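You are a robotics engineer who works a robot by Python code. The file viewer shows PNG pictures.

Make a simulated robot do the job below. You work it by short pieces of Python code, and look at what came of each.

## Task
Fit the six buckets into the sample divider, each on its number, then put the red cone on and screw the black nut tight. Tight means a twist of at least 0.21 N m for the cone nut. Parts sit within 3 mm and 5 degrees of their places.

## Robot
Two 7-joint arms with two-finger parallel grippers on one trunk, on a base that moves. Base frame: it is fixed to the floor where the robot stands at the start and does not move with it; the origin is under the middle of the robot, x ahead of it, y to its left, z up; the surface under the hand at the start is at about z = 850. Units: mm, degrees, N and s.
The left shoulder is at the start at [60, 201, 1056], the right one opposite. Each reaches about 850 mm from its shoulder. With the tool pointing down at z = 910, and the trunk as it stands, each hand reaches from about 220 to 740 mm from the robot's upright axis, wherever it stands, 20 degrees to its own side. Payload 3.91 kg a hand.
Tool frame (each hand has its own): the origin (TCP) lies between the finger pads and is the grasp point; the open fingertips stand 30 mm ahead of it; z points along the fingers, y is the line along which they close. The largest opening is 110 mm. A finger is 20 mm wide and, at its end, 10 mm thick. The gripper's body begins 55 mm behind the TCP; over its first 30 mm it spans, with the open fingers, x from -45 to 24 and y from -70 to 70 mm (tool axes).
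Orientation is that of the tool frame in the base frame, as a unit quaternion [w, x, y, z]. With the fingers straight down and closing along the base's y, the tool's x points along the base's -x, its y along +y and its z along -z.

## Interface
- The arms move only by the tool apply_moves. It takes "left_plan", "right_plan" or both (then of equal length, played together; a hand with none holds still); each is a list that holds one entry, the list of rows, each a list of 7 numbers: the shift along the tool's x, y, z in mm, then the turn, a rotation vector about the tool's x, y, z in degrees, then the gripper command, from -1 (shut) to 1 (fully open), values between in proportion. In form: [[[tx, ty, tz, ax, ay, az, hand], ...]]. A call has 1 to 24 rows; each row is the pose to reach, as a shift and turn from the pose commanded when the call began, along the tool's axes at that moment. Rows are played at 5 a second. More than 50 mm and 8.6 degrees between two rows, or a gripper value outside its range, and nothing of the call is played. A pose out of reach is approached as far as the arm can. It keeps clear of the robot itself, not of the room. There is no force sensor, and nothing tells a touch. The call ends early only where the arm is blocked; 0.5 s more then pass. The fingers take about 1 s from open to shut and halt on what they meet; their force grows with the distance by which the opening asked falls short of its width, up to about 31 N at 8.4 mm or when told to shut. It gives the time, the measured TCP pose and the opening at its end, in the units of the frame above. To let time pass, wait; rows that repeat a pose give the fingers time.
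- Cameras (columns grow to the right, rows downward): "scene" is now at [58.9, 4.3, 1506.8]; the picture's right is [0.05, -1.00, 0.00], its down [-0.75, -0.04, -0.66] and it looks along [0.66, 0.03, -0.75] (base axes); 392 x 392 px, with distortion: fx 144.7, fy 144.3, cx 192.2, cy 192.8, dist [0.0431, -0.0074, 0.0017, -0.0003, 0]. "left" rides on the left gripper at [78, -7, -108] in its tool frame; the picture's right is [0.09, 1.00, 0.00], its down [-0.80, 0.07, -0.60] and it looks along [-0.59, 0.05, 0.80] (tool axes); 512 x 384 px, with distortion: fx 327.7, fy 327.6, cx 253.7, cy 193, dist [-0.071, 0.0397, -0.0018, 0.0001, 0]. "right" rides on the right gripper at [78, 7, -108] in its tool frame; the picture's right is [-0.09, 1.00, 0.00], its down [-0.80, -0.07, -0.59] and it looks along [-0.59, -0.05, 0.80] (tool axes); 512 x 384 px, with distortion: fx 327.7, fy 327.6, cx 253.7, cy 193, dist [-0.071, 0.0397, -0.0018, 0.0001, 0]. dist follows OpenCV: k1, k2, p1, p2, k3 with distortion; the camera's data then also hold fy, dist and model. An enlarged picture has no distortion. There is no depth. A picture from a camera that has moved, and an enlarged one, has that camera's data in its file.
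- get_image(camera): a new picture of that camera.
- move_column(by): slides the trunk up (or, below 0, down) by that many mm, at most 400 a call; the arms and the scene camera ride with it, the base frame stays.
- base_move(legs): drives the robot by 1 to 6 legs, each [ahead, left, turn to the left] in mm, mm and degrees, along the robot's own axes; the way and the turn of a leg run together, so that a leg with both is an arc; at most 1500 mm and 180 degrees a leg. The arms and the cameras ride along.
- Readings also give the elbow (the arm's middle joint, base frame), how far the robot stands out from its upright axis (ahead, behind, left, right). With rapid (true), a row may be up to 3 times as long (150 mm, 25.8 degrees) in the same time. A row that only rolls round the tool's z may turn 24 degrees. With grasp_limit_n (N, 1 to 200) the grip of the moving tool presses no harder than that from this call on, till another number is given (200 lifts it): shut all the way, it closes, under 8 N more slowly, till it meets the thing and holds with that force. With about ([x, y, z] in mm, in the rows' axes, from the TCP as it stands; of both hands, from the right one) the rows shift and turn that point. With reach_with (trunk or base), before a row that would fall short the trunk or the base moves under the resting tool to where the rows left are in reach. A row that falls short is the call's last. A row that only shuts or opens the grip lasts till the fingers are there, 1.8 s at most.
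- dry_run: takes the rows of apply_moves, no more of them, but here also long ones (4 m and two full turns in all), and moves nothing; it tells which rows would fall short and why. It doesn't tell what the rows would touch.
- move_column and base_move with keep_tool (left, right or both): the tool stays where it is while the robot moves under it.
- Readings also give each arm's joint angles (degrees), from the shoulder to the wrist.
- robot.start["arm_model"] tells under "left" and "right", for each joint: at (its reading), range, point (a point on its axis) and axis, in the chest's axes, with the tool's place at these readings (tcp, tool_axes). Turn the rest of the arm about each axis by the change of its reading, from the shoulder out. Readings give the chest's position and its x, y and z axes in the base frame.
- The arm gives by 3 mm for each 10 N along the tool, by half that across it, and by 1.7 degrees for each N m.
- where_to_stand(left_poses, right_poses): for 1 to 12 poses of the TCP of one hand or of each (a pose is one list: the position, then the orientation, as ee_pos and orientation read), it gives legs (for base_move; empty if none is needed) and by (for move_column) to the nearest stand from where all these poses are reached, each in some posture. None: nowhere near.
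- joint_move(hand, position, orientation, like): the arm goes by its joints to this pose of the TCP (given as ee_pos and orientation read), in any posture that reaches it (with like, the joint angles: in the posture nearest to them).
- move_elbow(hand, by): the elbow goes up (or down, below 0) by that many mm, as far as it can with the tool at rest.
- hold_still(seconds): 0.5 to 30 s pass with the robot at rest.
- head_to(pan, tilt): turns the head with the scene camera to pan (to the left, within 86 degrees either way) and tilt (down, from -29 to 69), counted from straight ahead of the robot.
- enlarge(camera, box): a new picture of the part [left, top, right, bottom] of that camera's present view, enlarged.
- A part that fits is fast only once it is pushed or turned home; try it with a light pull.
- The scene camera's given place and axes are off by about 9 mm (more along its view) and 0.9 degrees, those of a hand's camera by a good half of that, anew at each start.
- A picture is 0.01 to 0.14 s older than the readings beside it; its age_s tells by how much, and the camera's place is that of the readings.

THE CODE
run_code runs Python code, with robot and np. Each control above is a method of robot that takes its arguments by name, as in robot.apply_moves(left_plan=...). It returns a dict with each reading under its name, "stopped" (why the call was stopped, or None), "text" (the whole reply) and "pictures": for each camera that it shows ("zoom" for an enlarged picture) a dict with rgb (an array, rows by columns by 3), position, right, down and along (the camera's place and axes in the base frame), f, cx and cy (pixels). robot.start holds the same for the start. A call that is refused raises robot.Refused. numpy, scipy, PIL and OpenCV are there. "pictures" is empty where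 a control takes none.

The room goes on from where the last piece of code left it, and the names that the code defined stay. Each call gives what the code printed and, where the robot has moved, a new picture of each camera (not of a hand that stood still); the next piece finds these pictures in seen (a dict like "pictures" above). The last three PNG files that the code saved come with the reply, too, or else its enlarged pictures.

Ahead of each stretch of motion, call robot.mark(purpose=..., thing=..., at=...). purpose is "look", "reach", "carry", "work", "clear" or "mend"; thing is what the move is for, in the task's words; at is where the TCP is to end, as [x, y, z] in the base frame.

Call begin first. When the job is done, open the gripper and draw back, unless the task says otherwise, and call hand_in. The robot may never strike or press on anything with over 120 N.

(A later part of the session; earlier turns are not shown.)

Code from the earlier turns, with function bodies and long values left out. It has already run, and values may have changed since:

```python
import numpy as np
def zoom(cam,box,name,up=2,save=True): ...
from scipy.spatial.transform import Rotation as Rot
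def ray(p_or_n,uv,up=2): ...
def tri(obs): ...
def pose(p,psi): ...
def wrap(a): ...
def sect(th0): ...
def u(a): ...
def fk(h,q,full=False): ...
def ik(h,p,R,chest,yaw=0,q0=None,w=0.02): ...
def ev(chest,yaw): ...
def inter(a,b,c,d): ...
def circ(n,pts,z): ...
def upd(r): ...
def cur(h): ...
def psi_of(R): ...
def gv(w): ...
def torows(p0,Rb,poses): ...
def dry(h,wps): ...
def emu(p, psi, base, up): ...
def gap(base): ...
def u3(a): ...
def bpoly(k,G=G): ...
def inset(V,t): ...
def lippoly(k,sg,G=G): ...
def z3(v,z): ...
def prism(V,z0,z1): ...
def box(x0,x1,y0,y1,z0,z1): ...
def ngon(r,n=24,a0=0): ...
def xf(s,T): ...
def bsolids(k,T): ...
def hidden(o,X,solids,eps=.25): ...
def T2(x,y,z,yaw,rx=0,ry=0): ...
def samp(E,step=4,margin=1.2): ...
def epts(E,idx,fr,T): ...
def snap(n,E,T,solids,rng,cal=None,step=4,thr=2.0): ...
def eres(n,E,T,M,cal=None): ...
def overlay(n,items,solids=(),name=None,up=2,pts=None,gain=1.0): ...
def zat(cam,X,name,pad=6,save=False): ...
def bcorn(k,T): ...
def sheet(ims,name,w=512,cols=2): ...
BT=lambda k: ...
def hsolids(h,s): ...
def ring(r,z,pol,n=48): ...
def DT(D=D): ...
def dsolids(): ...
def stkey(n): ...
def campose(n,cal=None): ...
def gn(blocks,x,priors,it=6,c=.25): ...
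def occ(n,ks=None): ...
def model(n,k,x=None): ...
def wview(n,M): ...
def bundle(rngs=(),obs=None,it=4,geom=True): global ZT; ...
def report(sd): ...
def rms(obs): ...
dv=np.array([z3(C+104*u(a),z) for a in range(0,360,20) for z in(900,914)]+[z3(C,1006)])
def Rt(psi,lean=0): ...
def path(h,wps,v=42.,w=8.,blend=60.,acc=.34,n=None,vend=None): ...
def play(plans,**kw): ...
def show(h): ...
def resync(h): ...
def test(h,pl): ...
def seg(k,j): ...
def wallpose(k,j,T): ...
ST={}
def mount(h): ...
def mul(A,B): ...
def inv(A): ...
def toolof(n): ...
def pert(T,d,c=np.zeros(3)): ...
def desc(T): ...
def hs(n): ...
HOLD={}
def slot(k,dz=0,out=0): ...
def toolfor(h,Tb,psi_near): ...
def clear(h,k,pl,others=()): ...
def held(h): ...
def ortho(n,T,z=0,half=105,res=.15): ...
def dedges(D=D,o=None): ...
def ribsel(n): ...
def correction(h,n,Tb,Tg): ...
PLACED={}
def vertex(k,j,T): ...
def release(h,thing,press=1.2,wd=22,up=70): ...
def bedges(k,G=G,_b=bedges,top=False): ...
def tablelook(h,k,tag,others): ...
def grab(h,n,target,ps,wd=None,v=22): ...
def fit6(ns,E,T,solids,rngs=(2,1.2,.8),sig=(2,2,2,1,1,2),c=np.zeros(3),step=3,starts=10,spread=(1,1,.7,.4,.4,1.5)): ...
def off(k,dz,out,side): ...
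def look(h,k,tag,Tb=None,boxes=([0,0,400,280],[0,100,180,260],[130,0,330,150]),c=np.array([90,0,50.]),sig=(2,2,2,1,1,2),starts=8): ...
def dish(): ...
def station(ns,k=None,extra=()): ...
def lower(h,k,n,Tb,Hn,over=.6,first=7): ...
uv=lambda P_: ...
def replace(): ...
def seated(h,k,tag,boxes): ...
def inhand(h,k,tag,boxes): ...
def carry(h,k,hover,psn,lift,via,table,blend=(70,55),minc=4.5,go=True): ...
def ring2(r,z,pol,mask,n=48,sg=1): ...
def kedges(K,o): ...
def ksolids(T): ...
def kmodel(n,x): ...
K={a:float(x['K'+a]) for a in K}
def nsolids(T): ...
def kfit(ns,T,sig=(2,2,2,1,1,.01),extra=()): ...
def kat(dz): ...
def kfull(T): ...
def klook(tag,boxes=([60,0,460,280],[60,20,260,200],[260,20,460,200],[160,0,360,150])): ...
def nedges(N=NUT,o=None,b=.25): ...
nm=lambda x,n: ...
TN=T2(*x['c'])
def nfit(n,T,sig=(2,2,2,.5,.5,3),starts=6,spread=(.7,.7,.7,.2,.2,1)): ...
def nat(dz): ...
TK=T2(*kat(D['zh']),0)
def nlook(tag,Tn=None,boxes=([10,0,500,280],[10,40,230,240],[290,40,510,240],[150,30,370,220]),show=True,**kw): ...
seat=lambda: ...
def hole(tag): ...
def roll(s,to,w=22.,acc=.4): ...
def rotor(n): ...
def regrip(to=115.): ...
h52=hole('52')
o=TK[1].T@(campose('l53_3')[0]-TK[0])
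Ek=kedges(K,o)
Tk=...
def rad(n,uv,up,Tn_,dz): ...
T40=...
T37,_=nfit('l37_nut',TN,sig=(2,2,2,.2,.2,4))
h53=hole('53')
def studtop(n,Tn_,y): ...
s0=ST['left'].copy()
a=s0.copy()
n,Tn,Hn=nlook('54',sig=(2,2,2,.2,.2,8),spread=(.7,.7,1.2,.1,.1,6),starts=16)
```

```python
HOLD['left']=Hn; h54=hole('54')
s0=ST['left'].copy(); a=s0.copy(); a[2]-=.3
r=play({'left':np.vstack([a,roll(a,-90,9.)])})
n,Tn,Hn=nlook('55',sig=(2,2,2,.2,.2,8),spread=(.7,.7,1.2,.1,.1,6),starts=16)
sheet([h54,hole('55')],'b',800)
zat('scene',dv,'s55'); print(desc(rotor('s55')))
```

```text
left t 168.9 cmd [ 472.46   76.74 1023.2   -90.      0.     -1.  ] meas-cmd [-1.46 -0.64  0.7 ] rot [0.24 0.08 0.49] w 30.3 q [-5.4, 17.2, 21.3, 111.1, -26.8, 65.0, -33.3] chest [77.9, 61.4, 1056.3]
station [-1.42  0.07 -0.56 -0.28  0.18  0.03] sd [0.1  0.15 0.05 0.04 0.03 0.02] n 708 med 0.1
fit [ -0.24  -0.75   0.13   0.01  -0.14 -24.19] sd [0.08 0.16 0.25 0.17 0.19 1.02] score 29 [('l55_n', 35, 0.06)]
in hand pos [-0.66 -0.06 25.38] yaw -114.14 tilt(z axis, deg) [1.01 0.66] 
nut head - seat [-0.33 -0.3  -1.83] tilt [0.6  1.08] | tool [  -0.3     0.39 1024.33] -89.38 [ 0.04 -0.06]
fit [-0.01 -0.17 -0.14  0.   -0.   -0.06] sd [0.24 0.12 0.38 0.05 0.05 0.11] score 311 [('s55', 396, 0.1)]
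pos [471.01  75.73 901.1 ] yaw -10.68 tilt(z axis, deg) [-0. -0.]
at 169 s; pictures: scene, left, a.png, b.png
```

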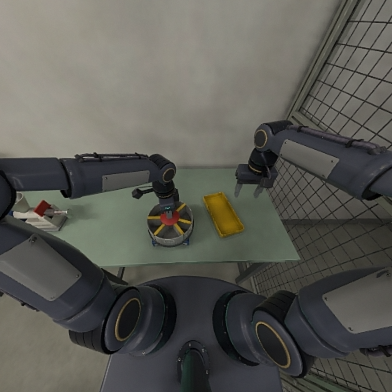

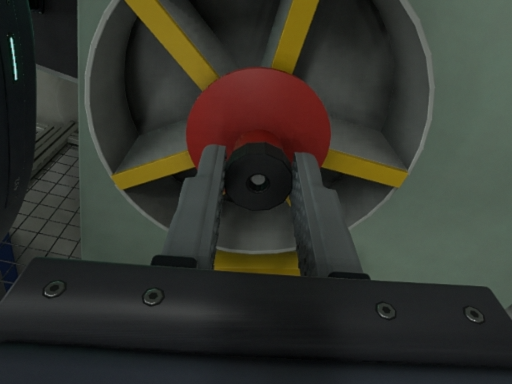

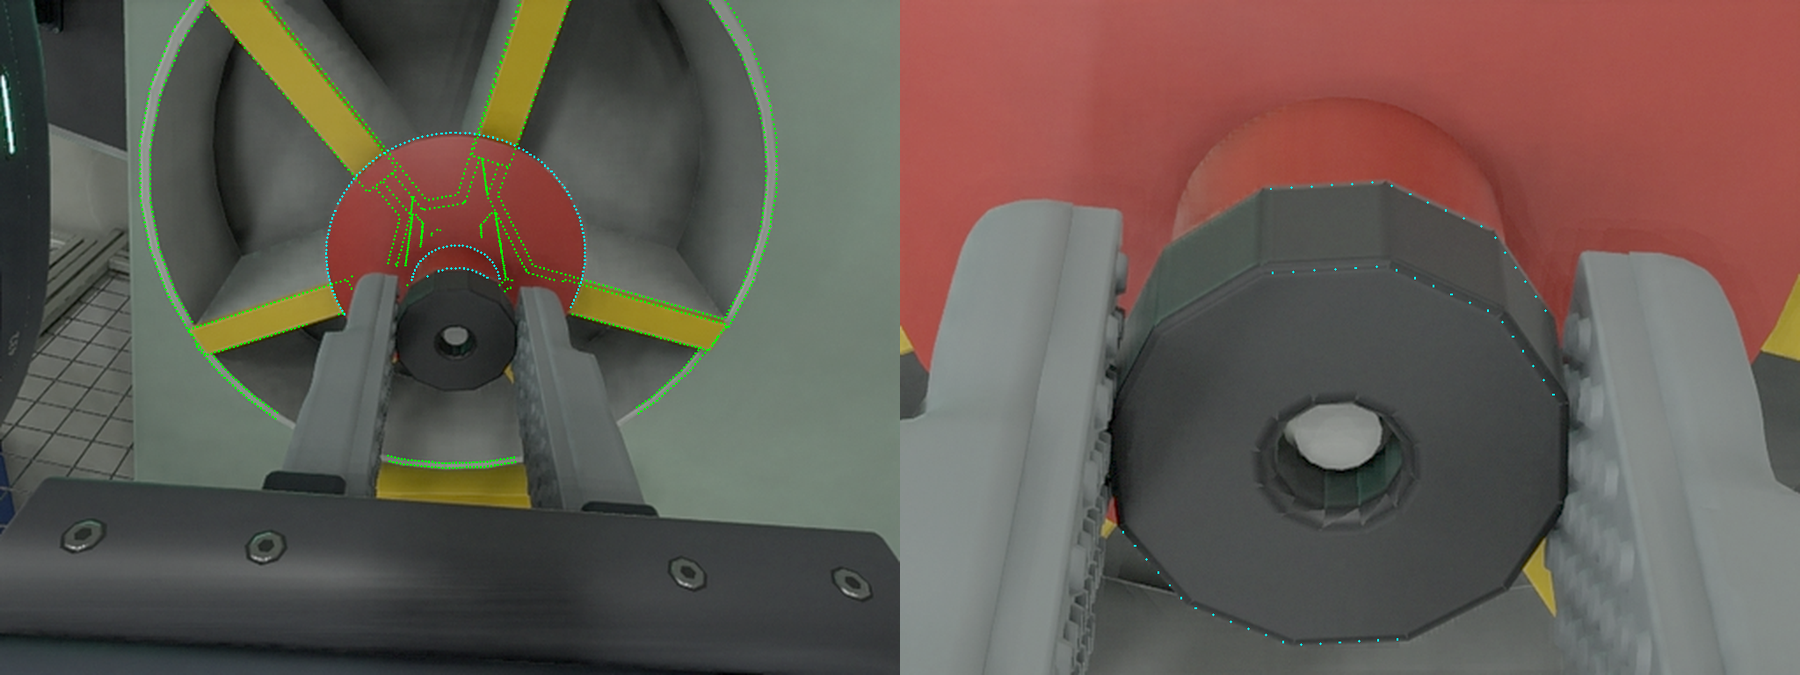

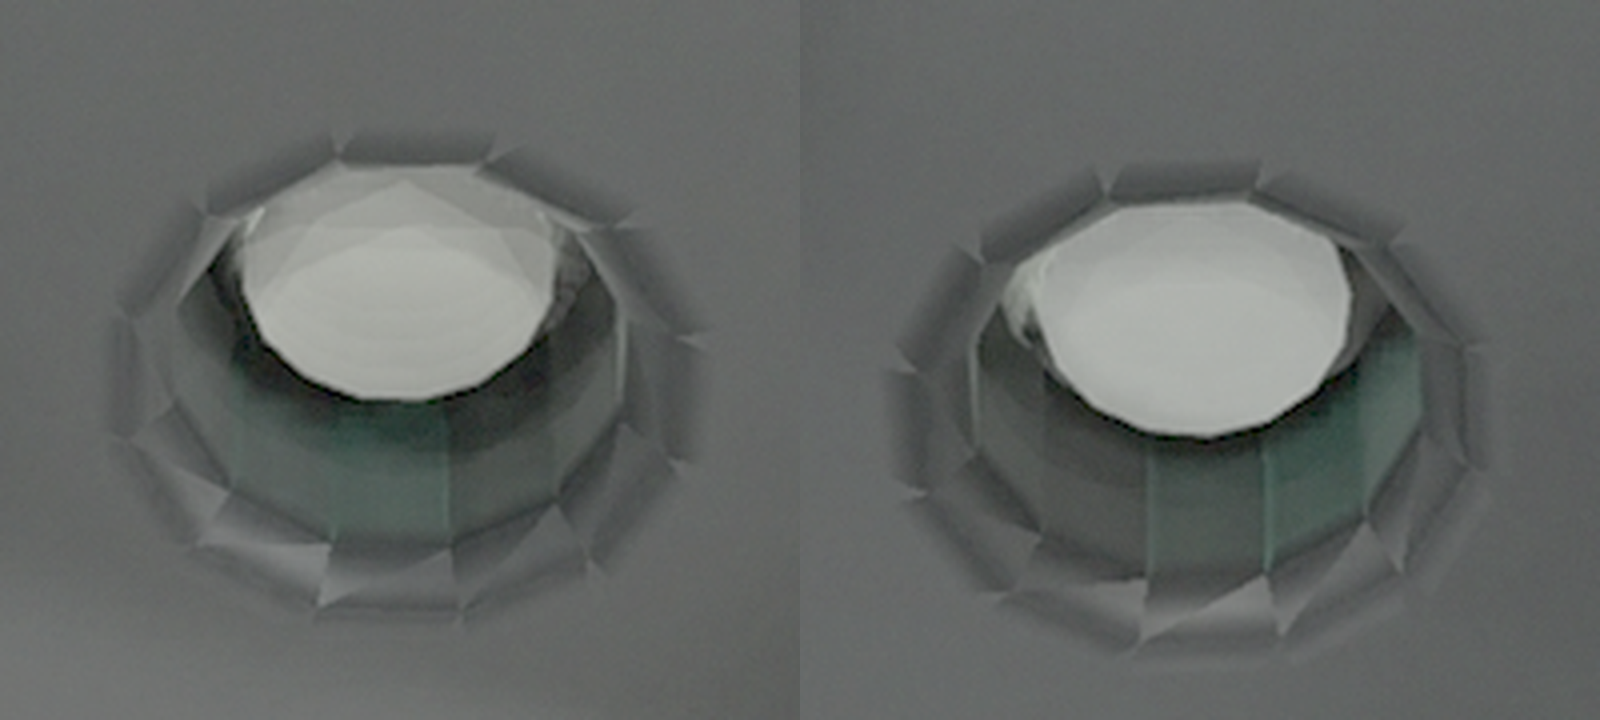

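```python
Hn=(Hn[0],Hn[1]@Rot.from_euler('z',30,degrees=True).as_matrix()); HOLD['left']=Hn; h55=hole('55')
yaw=lambda T:np.degrees(np.arctan2(T[1][1,0],T[1][0,0]))
y55=yaw(Tn)%30; print('nut yaw mod 30',y55)
s0=ST['left'].copy()
r=play({'left':np.vstack([s0,roll(s0,-114,4.)])},grasp_limit_n=26)
n,Tn,Hn=nlook('56',sig=(2,2,2,.2,.2,20),spread=(.7,.7,1.2,.1,.1,8),starts=20)
print('nut yaw mod 30',yaw(Tn)%30,'hand lag',psi_of(toolof(n)[1])-ST['left'][3])
sheet([h55,hole('56')],'b',800)
```

```text
nut yaw mod 30 24.76230792876359
left t 171.0 cmd [ 472.46   76.74 1023.2  -114.      0.     -1.  ] meas-cmd [-1.46 -0.44  0.9 ] rot [ 0.19 -0.29  0.59] w 30.8 q [-2.7, 17.2, 24.7, 111.5, -28.1, 65.1, -55.9] chest [78.2, 61.3, 1056.3]
station [-1.69  0.99  0.55  0.09  0.39 -0.59] sd [0.14 0.16 0.05 0.05 0.03 0.02] n 771 med 0.1
fit [ -0.01  -0.3   -0.32  -0.03  -0.04 -12.21] sd [0.07 0.15 0.24 0.17 0.19 1.  ] score 33 [('l56_n', 35, 0.03)]
in hand pos [-0.94  0.03 25.7 ] yaw -131.94 tilt(z axis, deg) [0.95 0.77] 
nut head - seat [-0.4  -0.56 -2.03] tilt [0.65 0.5 ] | tool [  -0.25    0.28 1024.46] -112.74 [0.43 0.08]
nut yaw mod 30 19.19298000166657 hand lag 1.2550169701266896
at 171 s; pictures: scene, left, a.png, b.png
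```

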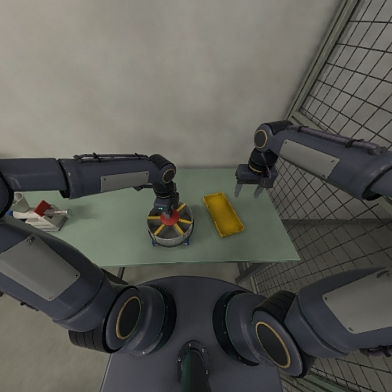

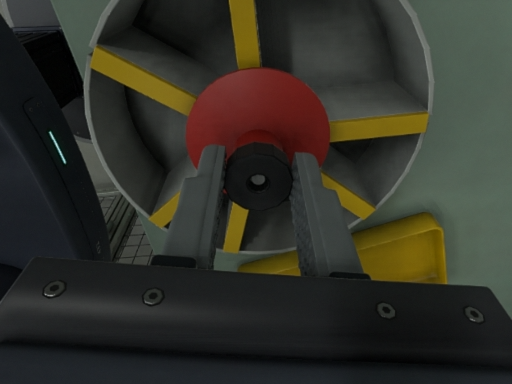

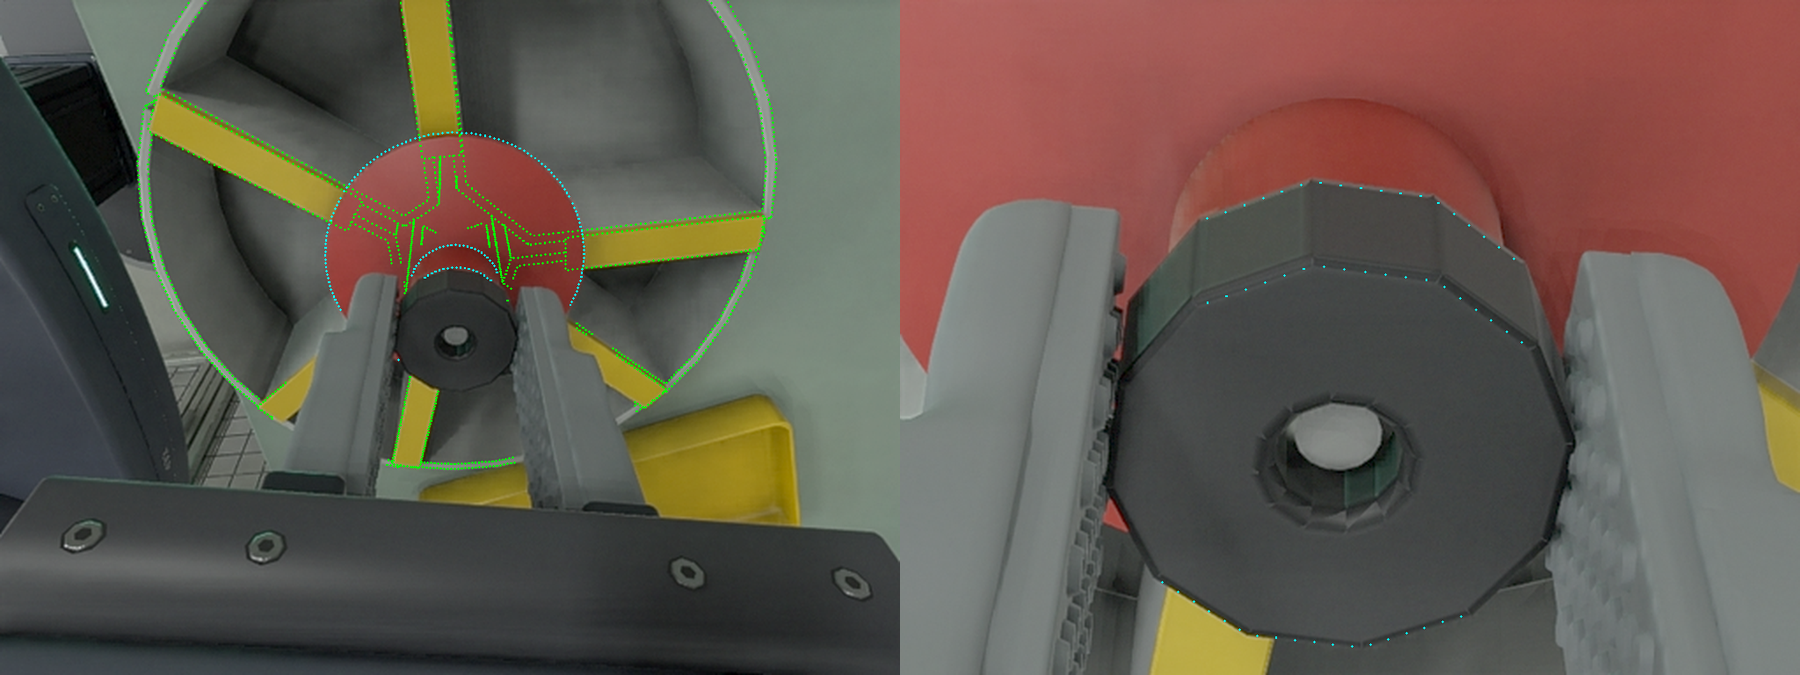

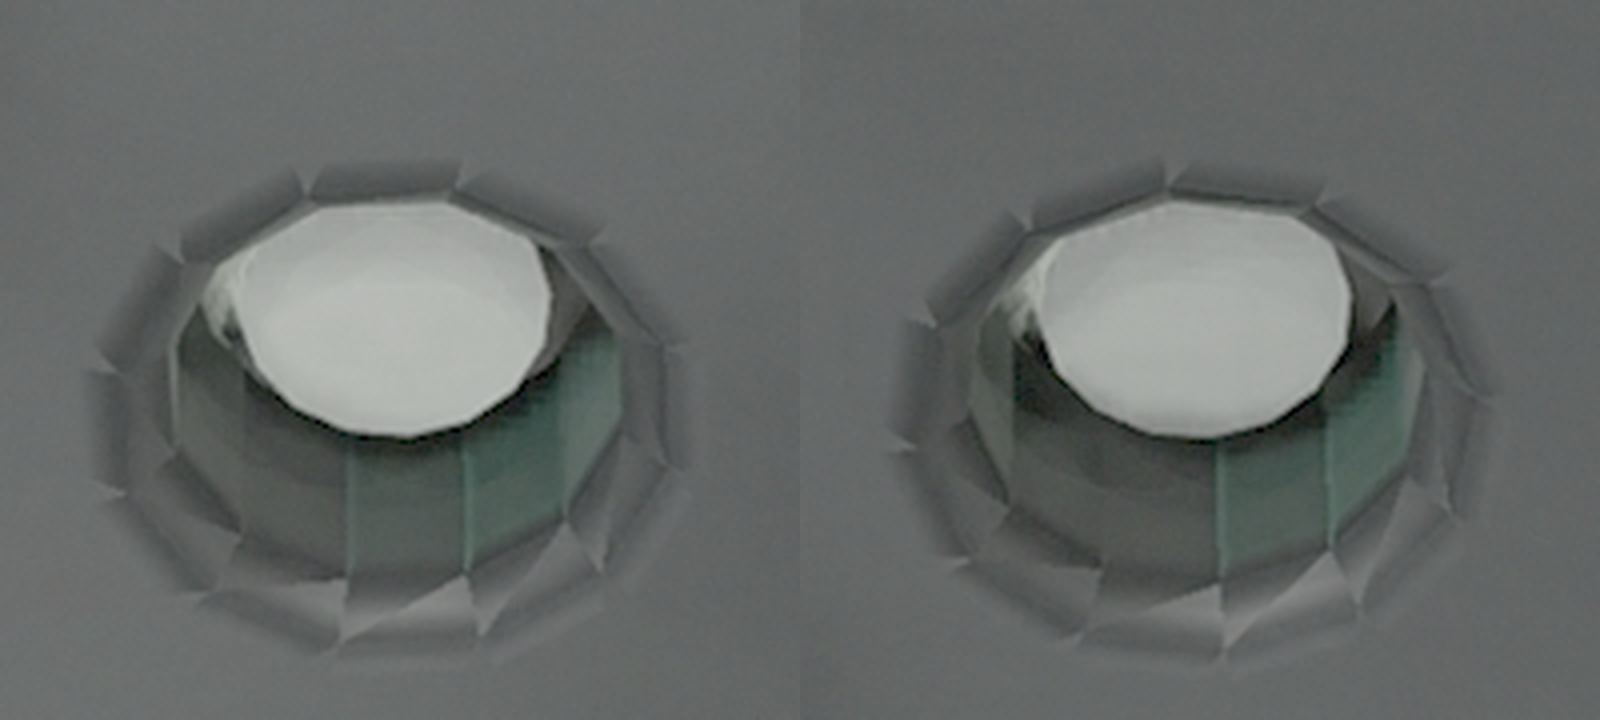

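```python
HOLD['left']=Hn; y56=yaw(Tn)%30
s0=ST['left'].copy()
r=play({'left':roll(s0,-123,3.,.5)})
n,Tn,Hn=nlook('57',sig=(2,2,2,.2,.2,20),spread=(.7,.7,1.2,.1,.1,5),starts=20)
lag57=psi_of(toolof(n)[1])-ST['left'][3]
print('nut yaw mod 30',y56,'->',yaw(Tn)%30,'hand lag',lag57)
```

```text
left t 171.9 cmd [ 472.46   76.74 1023.2  -123.      0.     -1.  ] meas-cmd [-1.56 -0.74  0.9 ] rot [-0.25 -0.26  0.64] w 29.9 q [-1.4, 17.3, 26.1, 111.5, -28.2, 65.0, -64.8] chest [78.2, 61.3, 1056.3]
station [-0.84  1.08  0.78 -0.09  0.47 -0.54] sd [0.15 0.15 0.05 0.04 0.04 0.02] n 852 med 0.11
fit [  0.26   0.33  -0.13   0.05  -0.11 -20.91] sd [0.07 0.15 0.24 0.17 0.18 0.96] score 35 [('l57_n', 36, 0.04)]
in hand pos [-0.49  0.05 25.82] yaw -111.03 tilt(z axis, deg) [0.66 1.03] 
nut head - seat [-0.48 -0.65 -2.09] tilt [0.94 0.31] | tool [  -0.4    -0.07 1024.52] -121.61 [ 0.28 -0.29]
nut yaw mod 30 19.19298000166657 -> 19.41469750998661 hand lag 1.3931854482724901
at 172 s; pictures: scene, left, a.png
```

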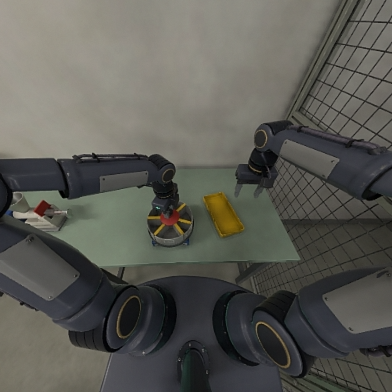

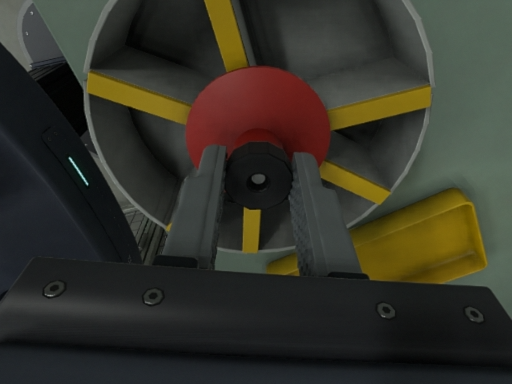

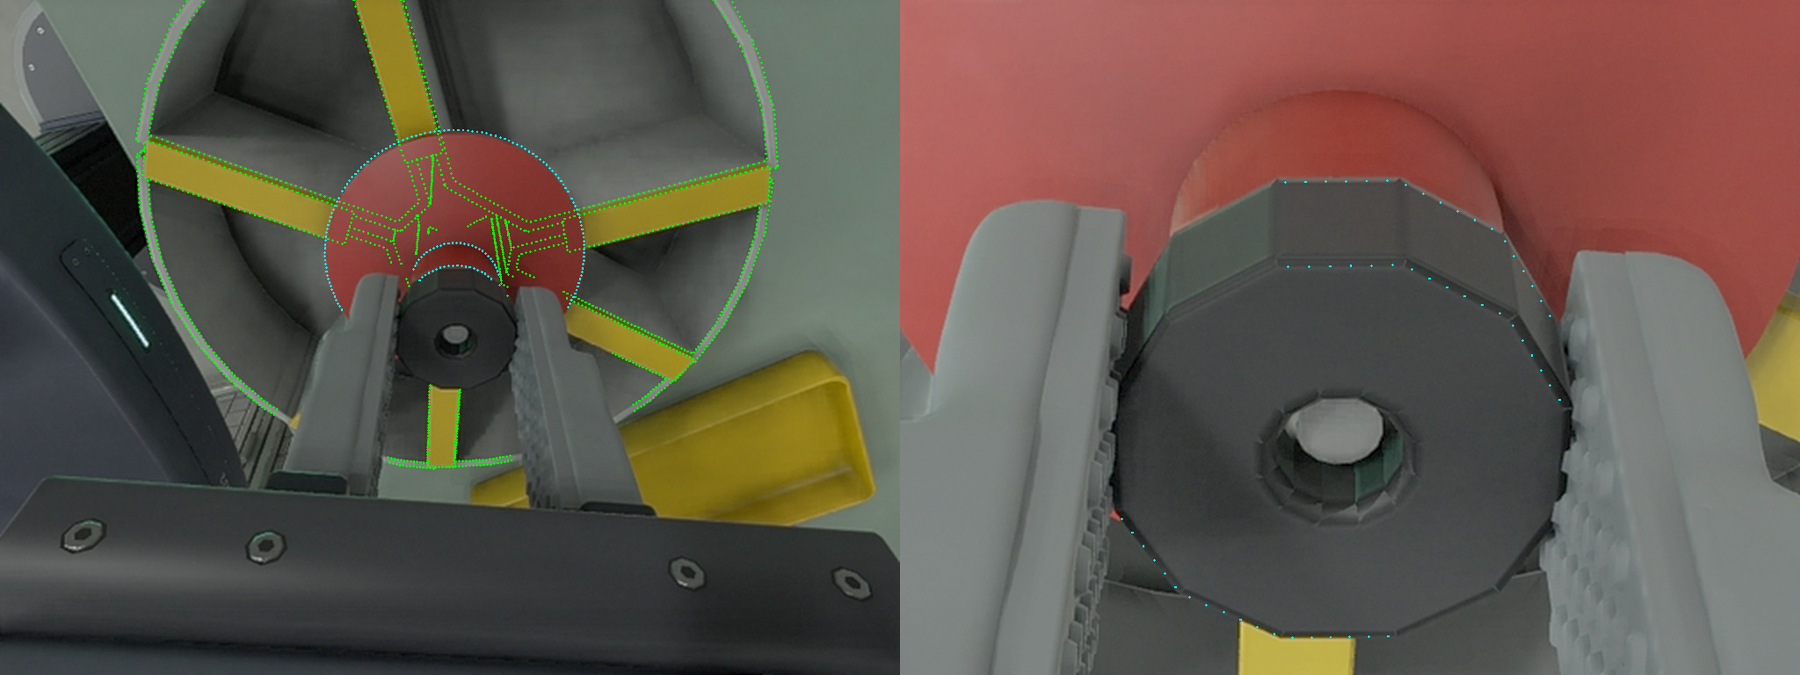

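```python
Tn57=Tn; s0=ST['left'].copy(); a=s0.copy(); a[5]=gv(46)
robot.mark(purpose='clear',thing='black nut',at=[440,330,1130])
r=play({'left':np.vstack([a])},grasp_limit_n=200)
n,Tn,Hn=nlook('58',Tn=Tn57,sig=(2,2,2,.2,.2,20),spread=(.7,.7,1.2,.1,.1,3),starts=10)
lag58=psi_of(toolof(n)[1])-ST['left'][3]
print('nut yaw mod 30',yaw(Tn)%30,'hand lag',lag57,'->',lag58,'twist N m',(lag57-lag58)/1.7)
```

```text
left t 172.9 cmd [ 472.46   76.74 1023.2  -123.      0.     -0.16] meas-cmd [-1.86 -0.84  0.6 ] rot [-0.01  0.26 -0.03] w 45.9 q [-1.3, 17.6, 26.1, 111.1, -28.0, 65.6, -65.5] chest [77.9, 61.3, 1056.2]
station [-0.97  0.31  0.83 -0.02  0.13  0.06] sd [0.15 0.15 0.05 0.05 0.04 0.02] n 799 med 0.1
fit [-0.    0.21  0.25 -0.05 -0.16 -0.92] sd [0.07 0.14 0.23 0.18 0.18 0.99] score 57 [('l58_n', 63, 0.05)]
in hand pos [ 0.08  0.98 25.02] yaw -111.44 tilt(z axis, deg) [0.61 0.36] 
nut head - seat [-0.47 -0.44 -1.84] tilt [0.79 0.35] | tool [  -1.27    0.04 1023.97] -122.94 [-0.16 -0.03]
nut yaw mod 30 18.496465792163946 hand lag 1.3931854482724901 -> 0.0601918074600718 twist N m 0.7841139063602461
at 173 s; pictures: scene, left, a.png
```

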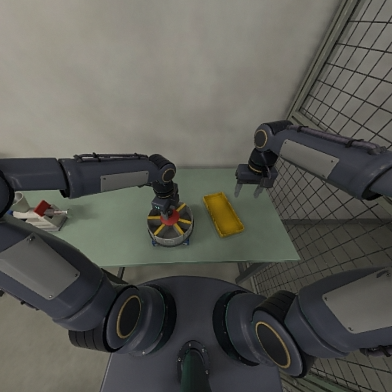

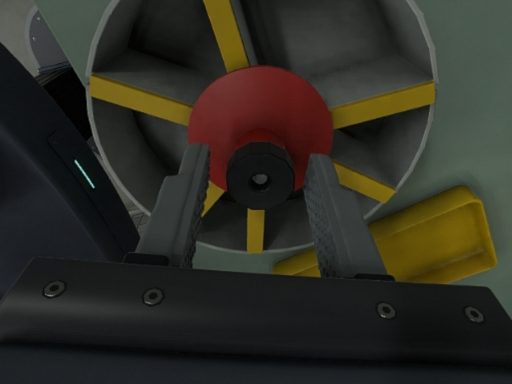

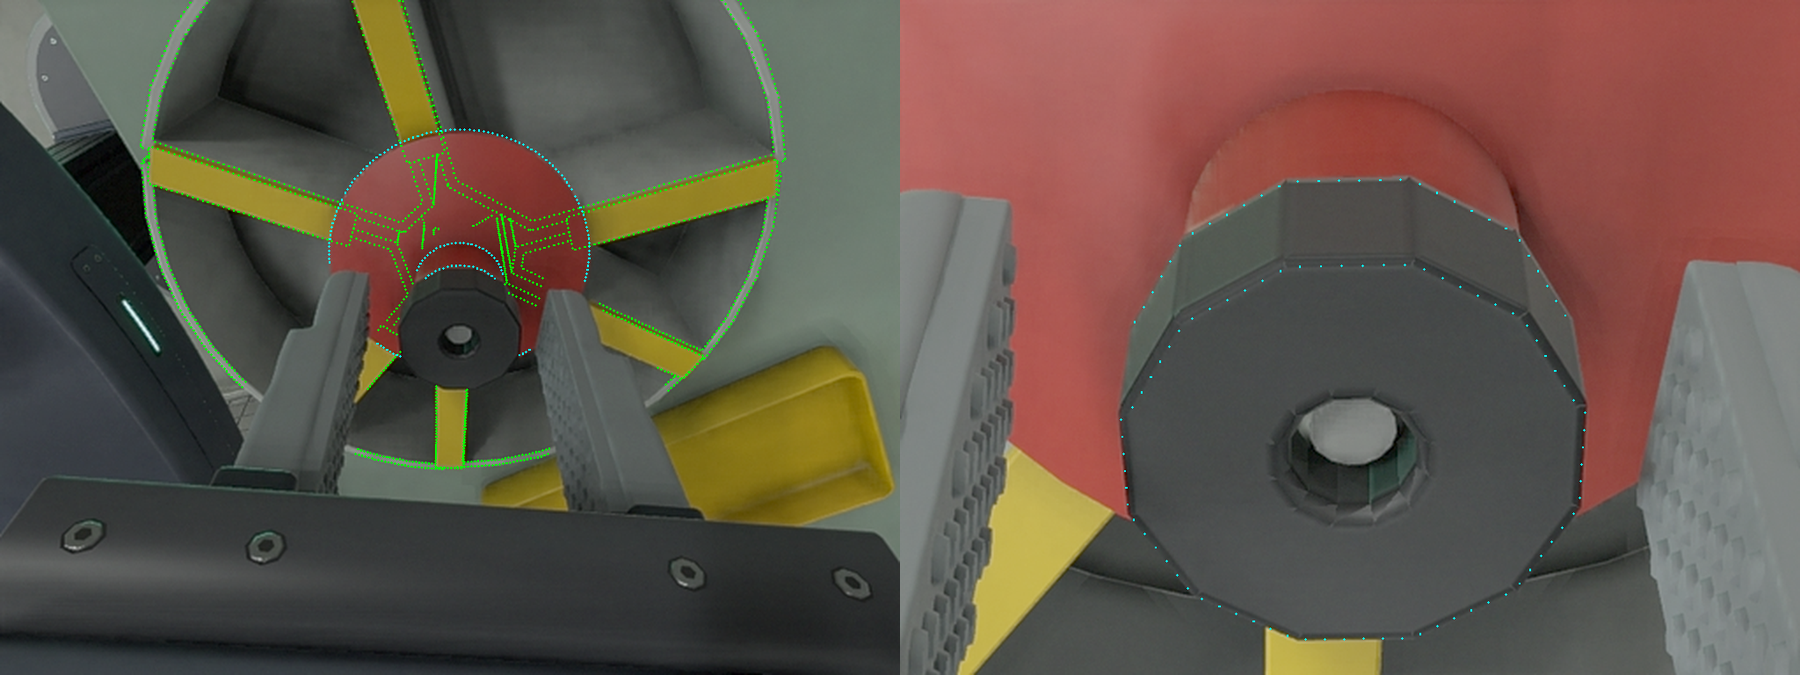

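```python
s0=ST['left'].copy()
pl=path('left',[(s0[:3]+[0,0,90],s0[3]+8,0,60),([470,320,1140],-60,0,110)],blend=55,v=38)
tt=test('left',pl); print(len(pl),tt); assert tt.startswith('every')
robot.mark(purpose='clear',thing='black nut',at=[470,320,1140])
r=play({'left':pl})
zat('scene',dv,'s59',save=True)
so=lambda k:(lambda n,T:hs(n)+kfull(TK)+dish()+[s_ for j,Tp in PLACED.items() for s_ in bsolids(j,T if j==k else Tp)])
for k in PLACED:
    T=fit6(['s59'],bedges(k),slot(k),so(k),sig=(1.5,1.5,1,1,1,1.5),c=np.array([60,0,50.]),starts=3); Tr=mul(inv(slot(k)),T); print(k,desc(Tr))
zoom('scene',[0,140,330,290],'s_end')
```

```text
11 every row is in reach
left t 175.6 cmd [ 470.  320. 1140.  -60.    0.    1.] meas-cmd [-1.4 -0.2  1.4] rot [ 0.1  -0.06 -0.  ] w 107.9 q [16.6, -10.8, 5.2, 102.1, -18.8, 84.7, -54.6] chest [77.6, 61.9, 1055.7]
fit [ 0.25 -0.77  0.02  0.14  0.19  0.  ] sd [0.39 0.12 0.85 0.33 0.52 0.35] score 98 [('s59', 111, 0.06)]
20 pos [-0.2   0.62 -0.2 ] yaw 0.00 tilt(z axis, deg) [-0.21  0.1 ]
fit [-0.65 -0.36  0.01  0.08 -0.12 -0.  ] sd [0.51 0.15 0.94 0.31 0.73 0.25] score 81 [('s59', 92, 0.06)]
10 pos [ 0.59 -0.16  0.16] yaw 0.00 tilt(z axis, deg) [ 0.15 -0.03]
fit [-0.13  0.73 -0.13 -0.14  0.04  0.16] sd [0.59 0.18 0.93 0.3  0.54 0.35] score 99 [('s59', 115, 0.06)]
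18 pos [-0.62 -0.3  -0.28] yaw 0.16 tilt(z axis, deg) [-0.14  0.05]
fit [-0.08  0.2  -0.12  0.08  0.3   0.48] sd [0.68 0.24 0.89 0.86 0.52 0.52] score 50 [('s59', 72, 0.14)]
12 pos [-0.44 -0.47  0.2 ] yaw 0.48 tilt(z axis, deg) [0.3 0.1]
fit [ 1.85 -1.59 -0.49 -0.13  2.36  0.39] sd [0.63 0.16 0.84 0.54 0.41 0.39] score 86 [('s59', 128, 0.16)]
25 pos [-1.1  -1.72  1.66] yaw 0.41 tilt(z axis, deg) [ 2.02 -1.22]
fit [-0.18 -0.91  0.01 -0.01 -0.19 -0.16] sd [0.54 0.21 0.88 0.28 0.37 0.22] score 139 [('s59', 160, 0.07)]
15 pos [-0.88  0.44  0.08] yaw -0.16 tilt(z axis, deg) [0.07 0.18]
at 176 s; pictures: scene, left, s59.png, s_end.png
```

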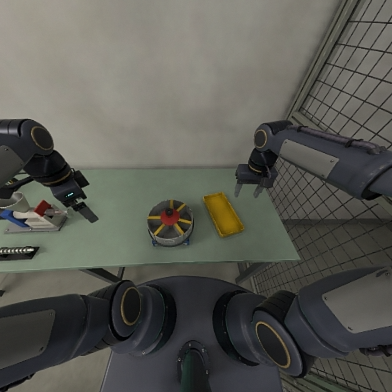

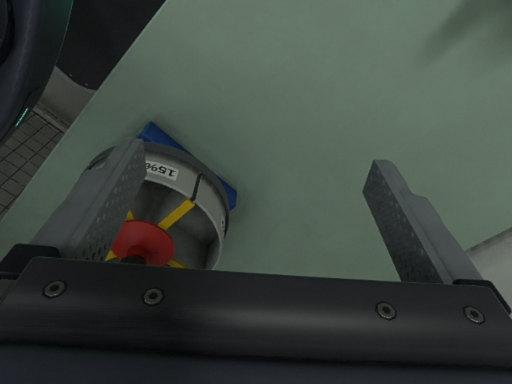

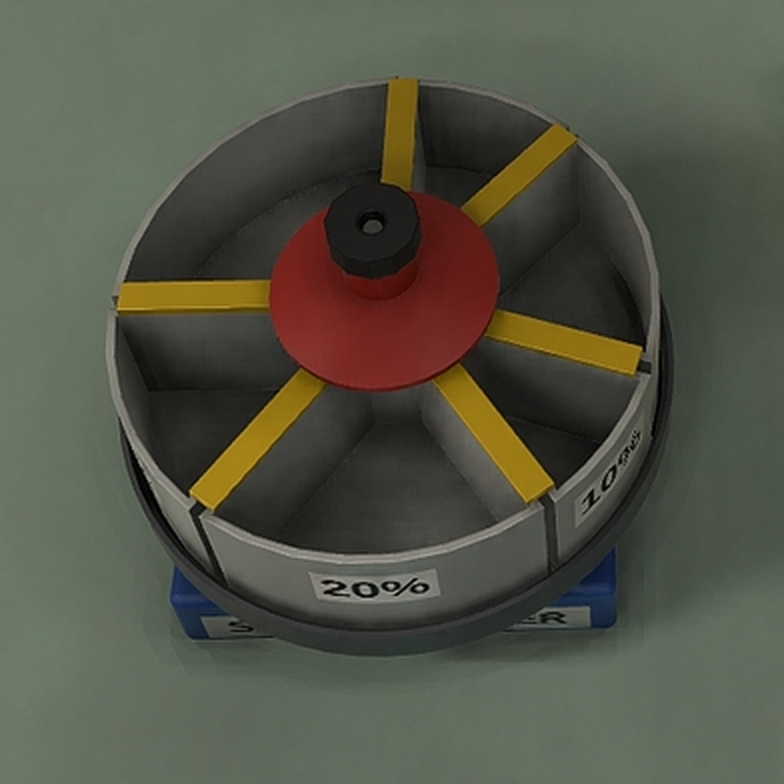

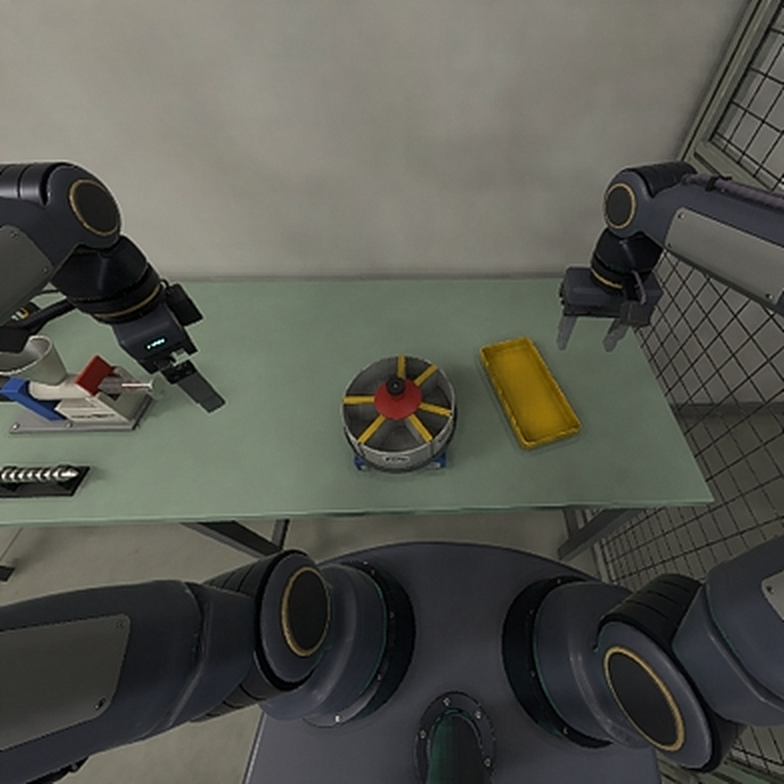

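```python
from PIL import Image
r = robot.get_image(camera="scene")
print(r["text"][:1500])
Image.fromarray(r["pictures"]["scene"]["rgb"]).resize((784,784)).save("final_scene.png")
z = robot.enlarge(camera="scene", box=[130,110,270,250])
Image.fromarray(z["pictures"]["zoom"]["rgb"]).save("final_zoom.png")
```

```text
taken
at 176 s; pictures: final_scene.png, final_zoom.png
```

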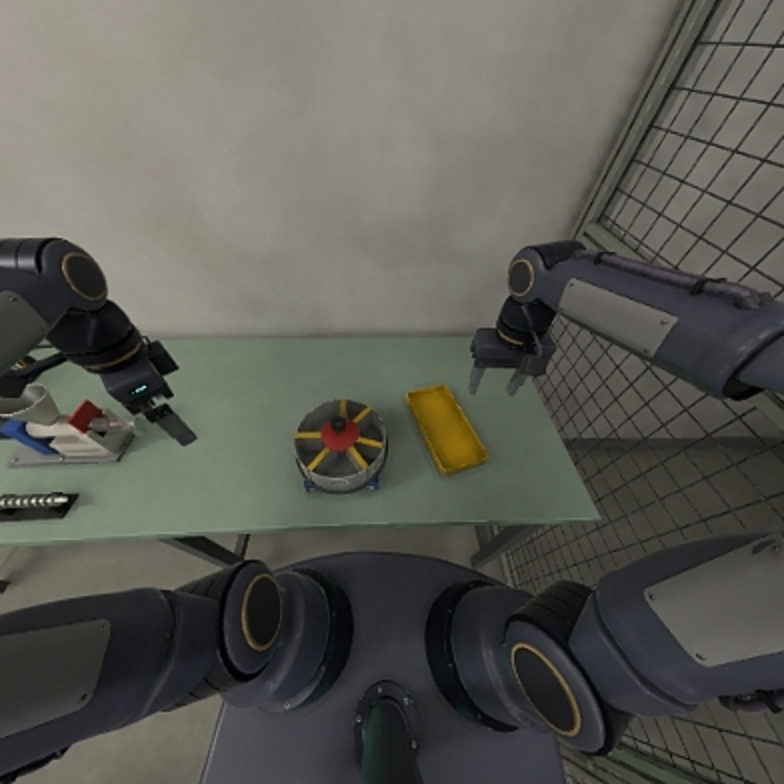

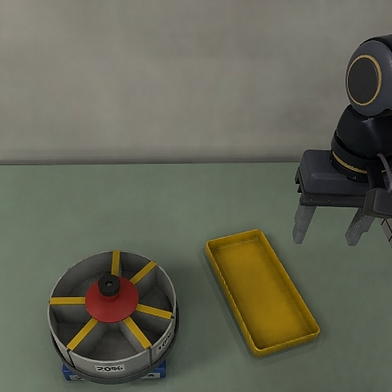

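Request:
hand_in()

```text
Handed in.
```

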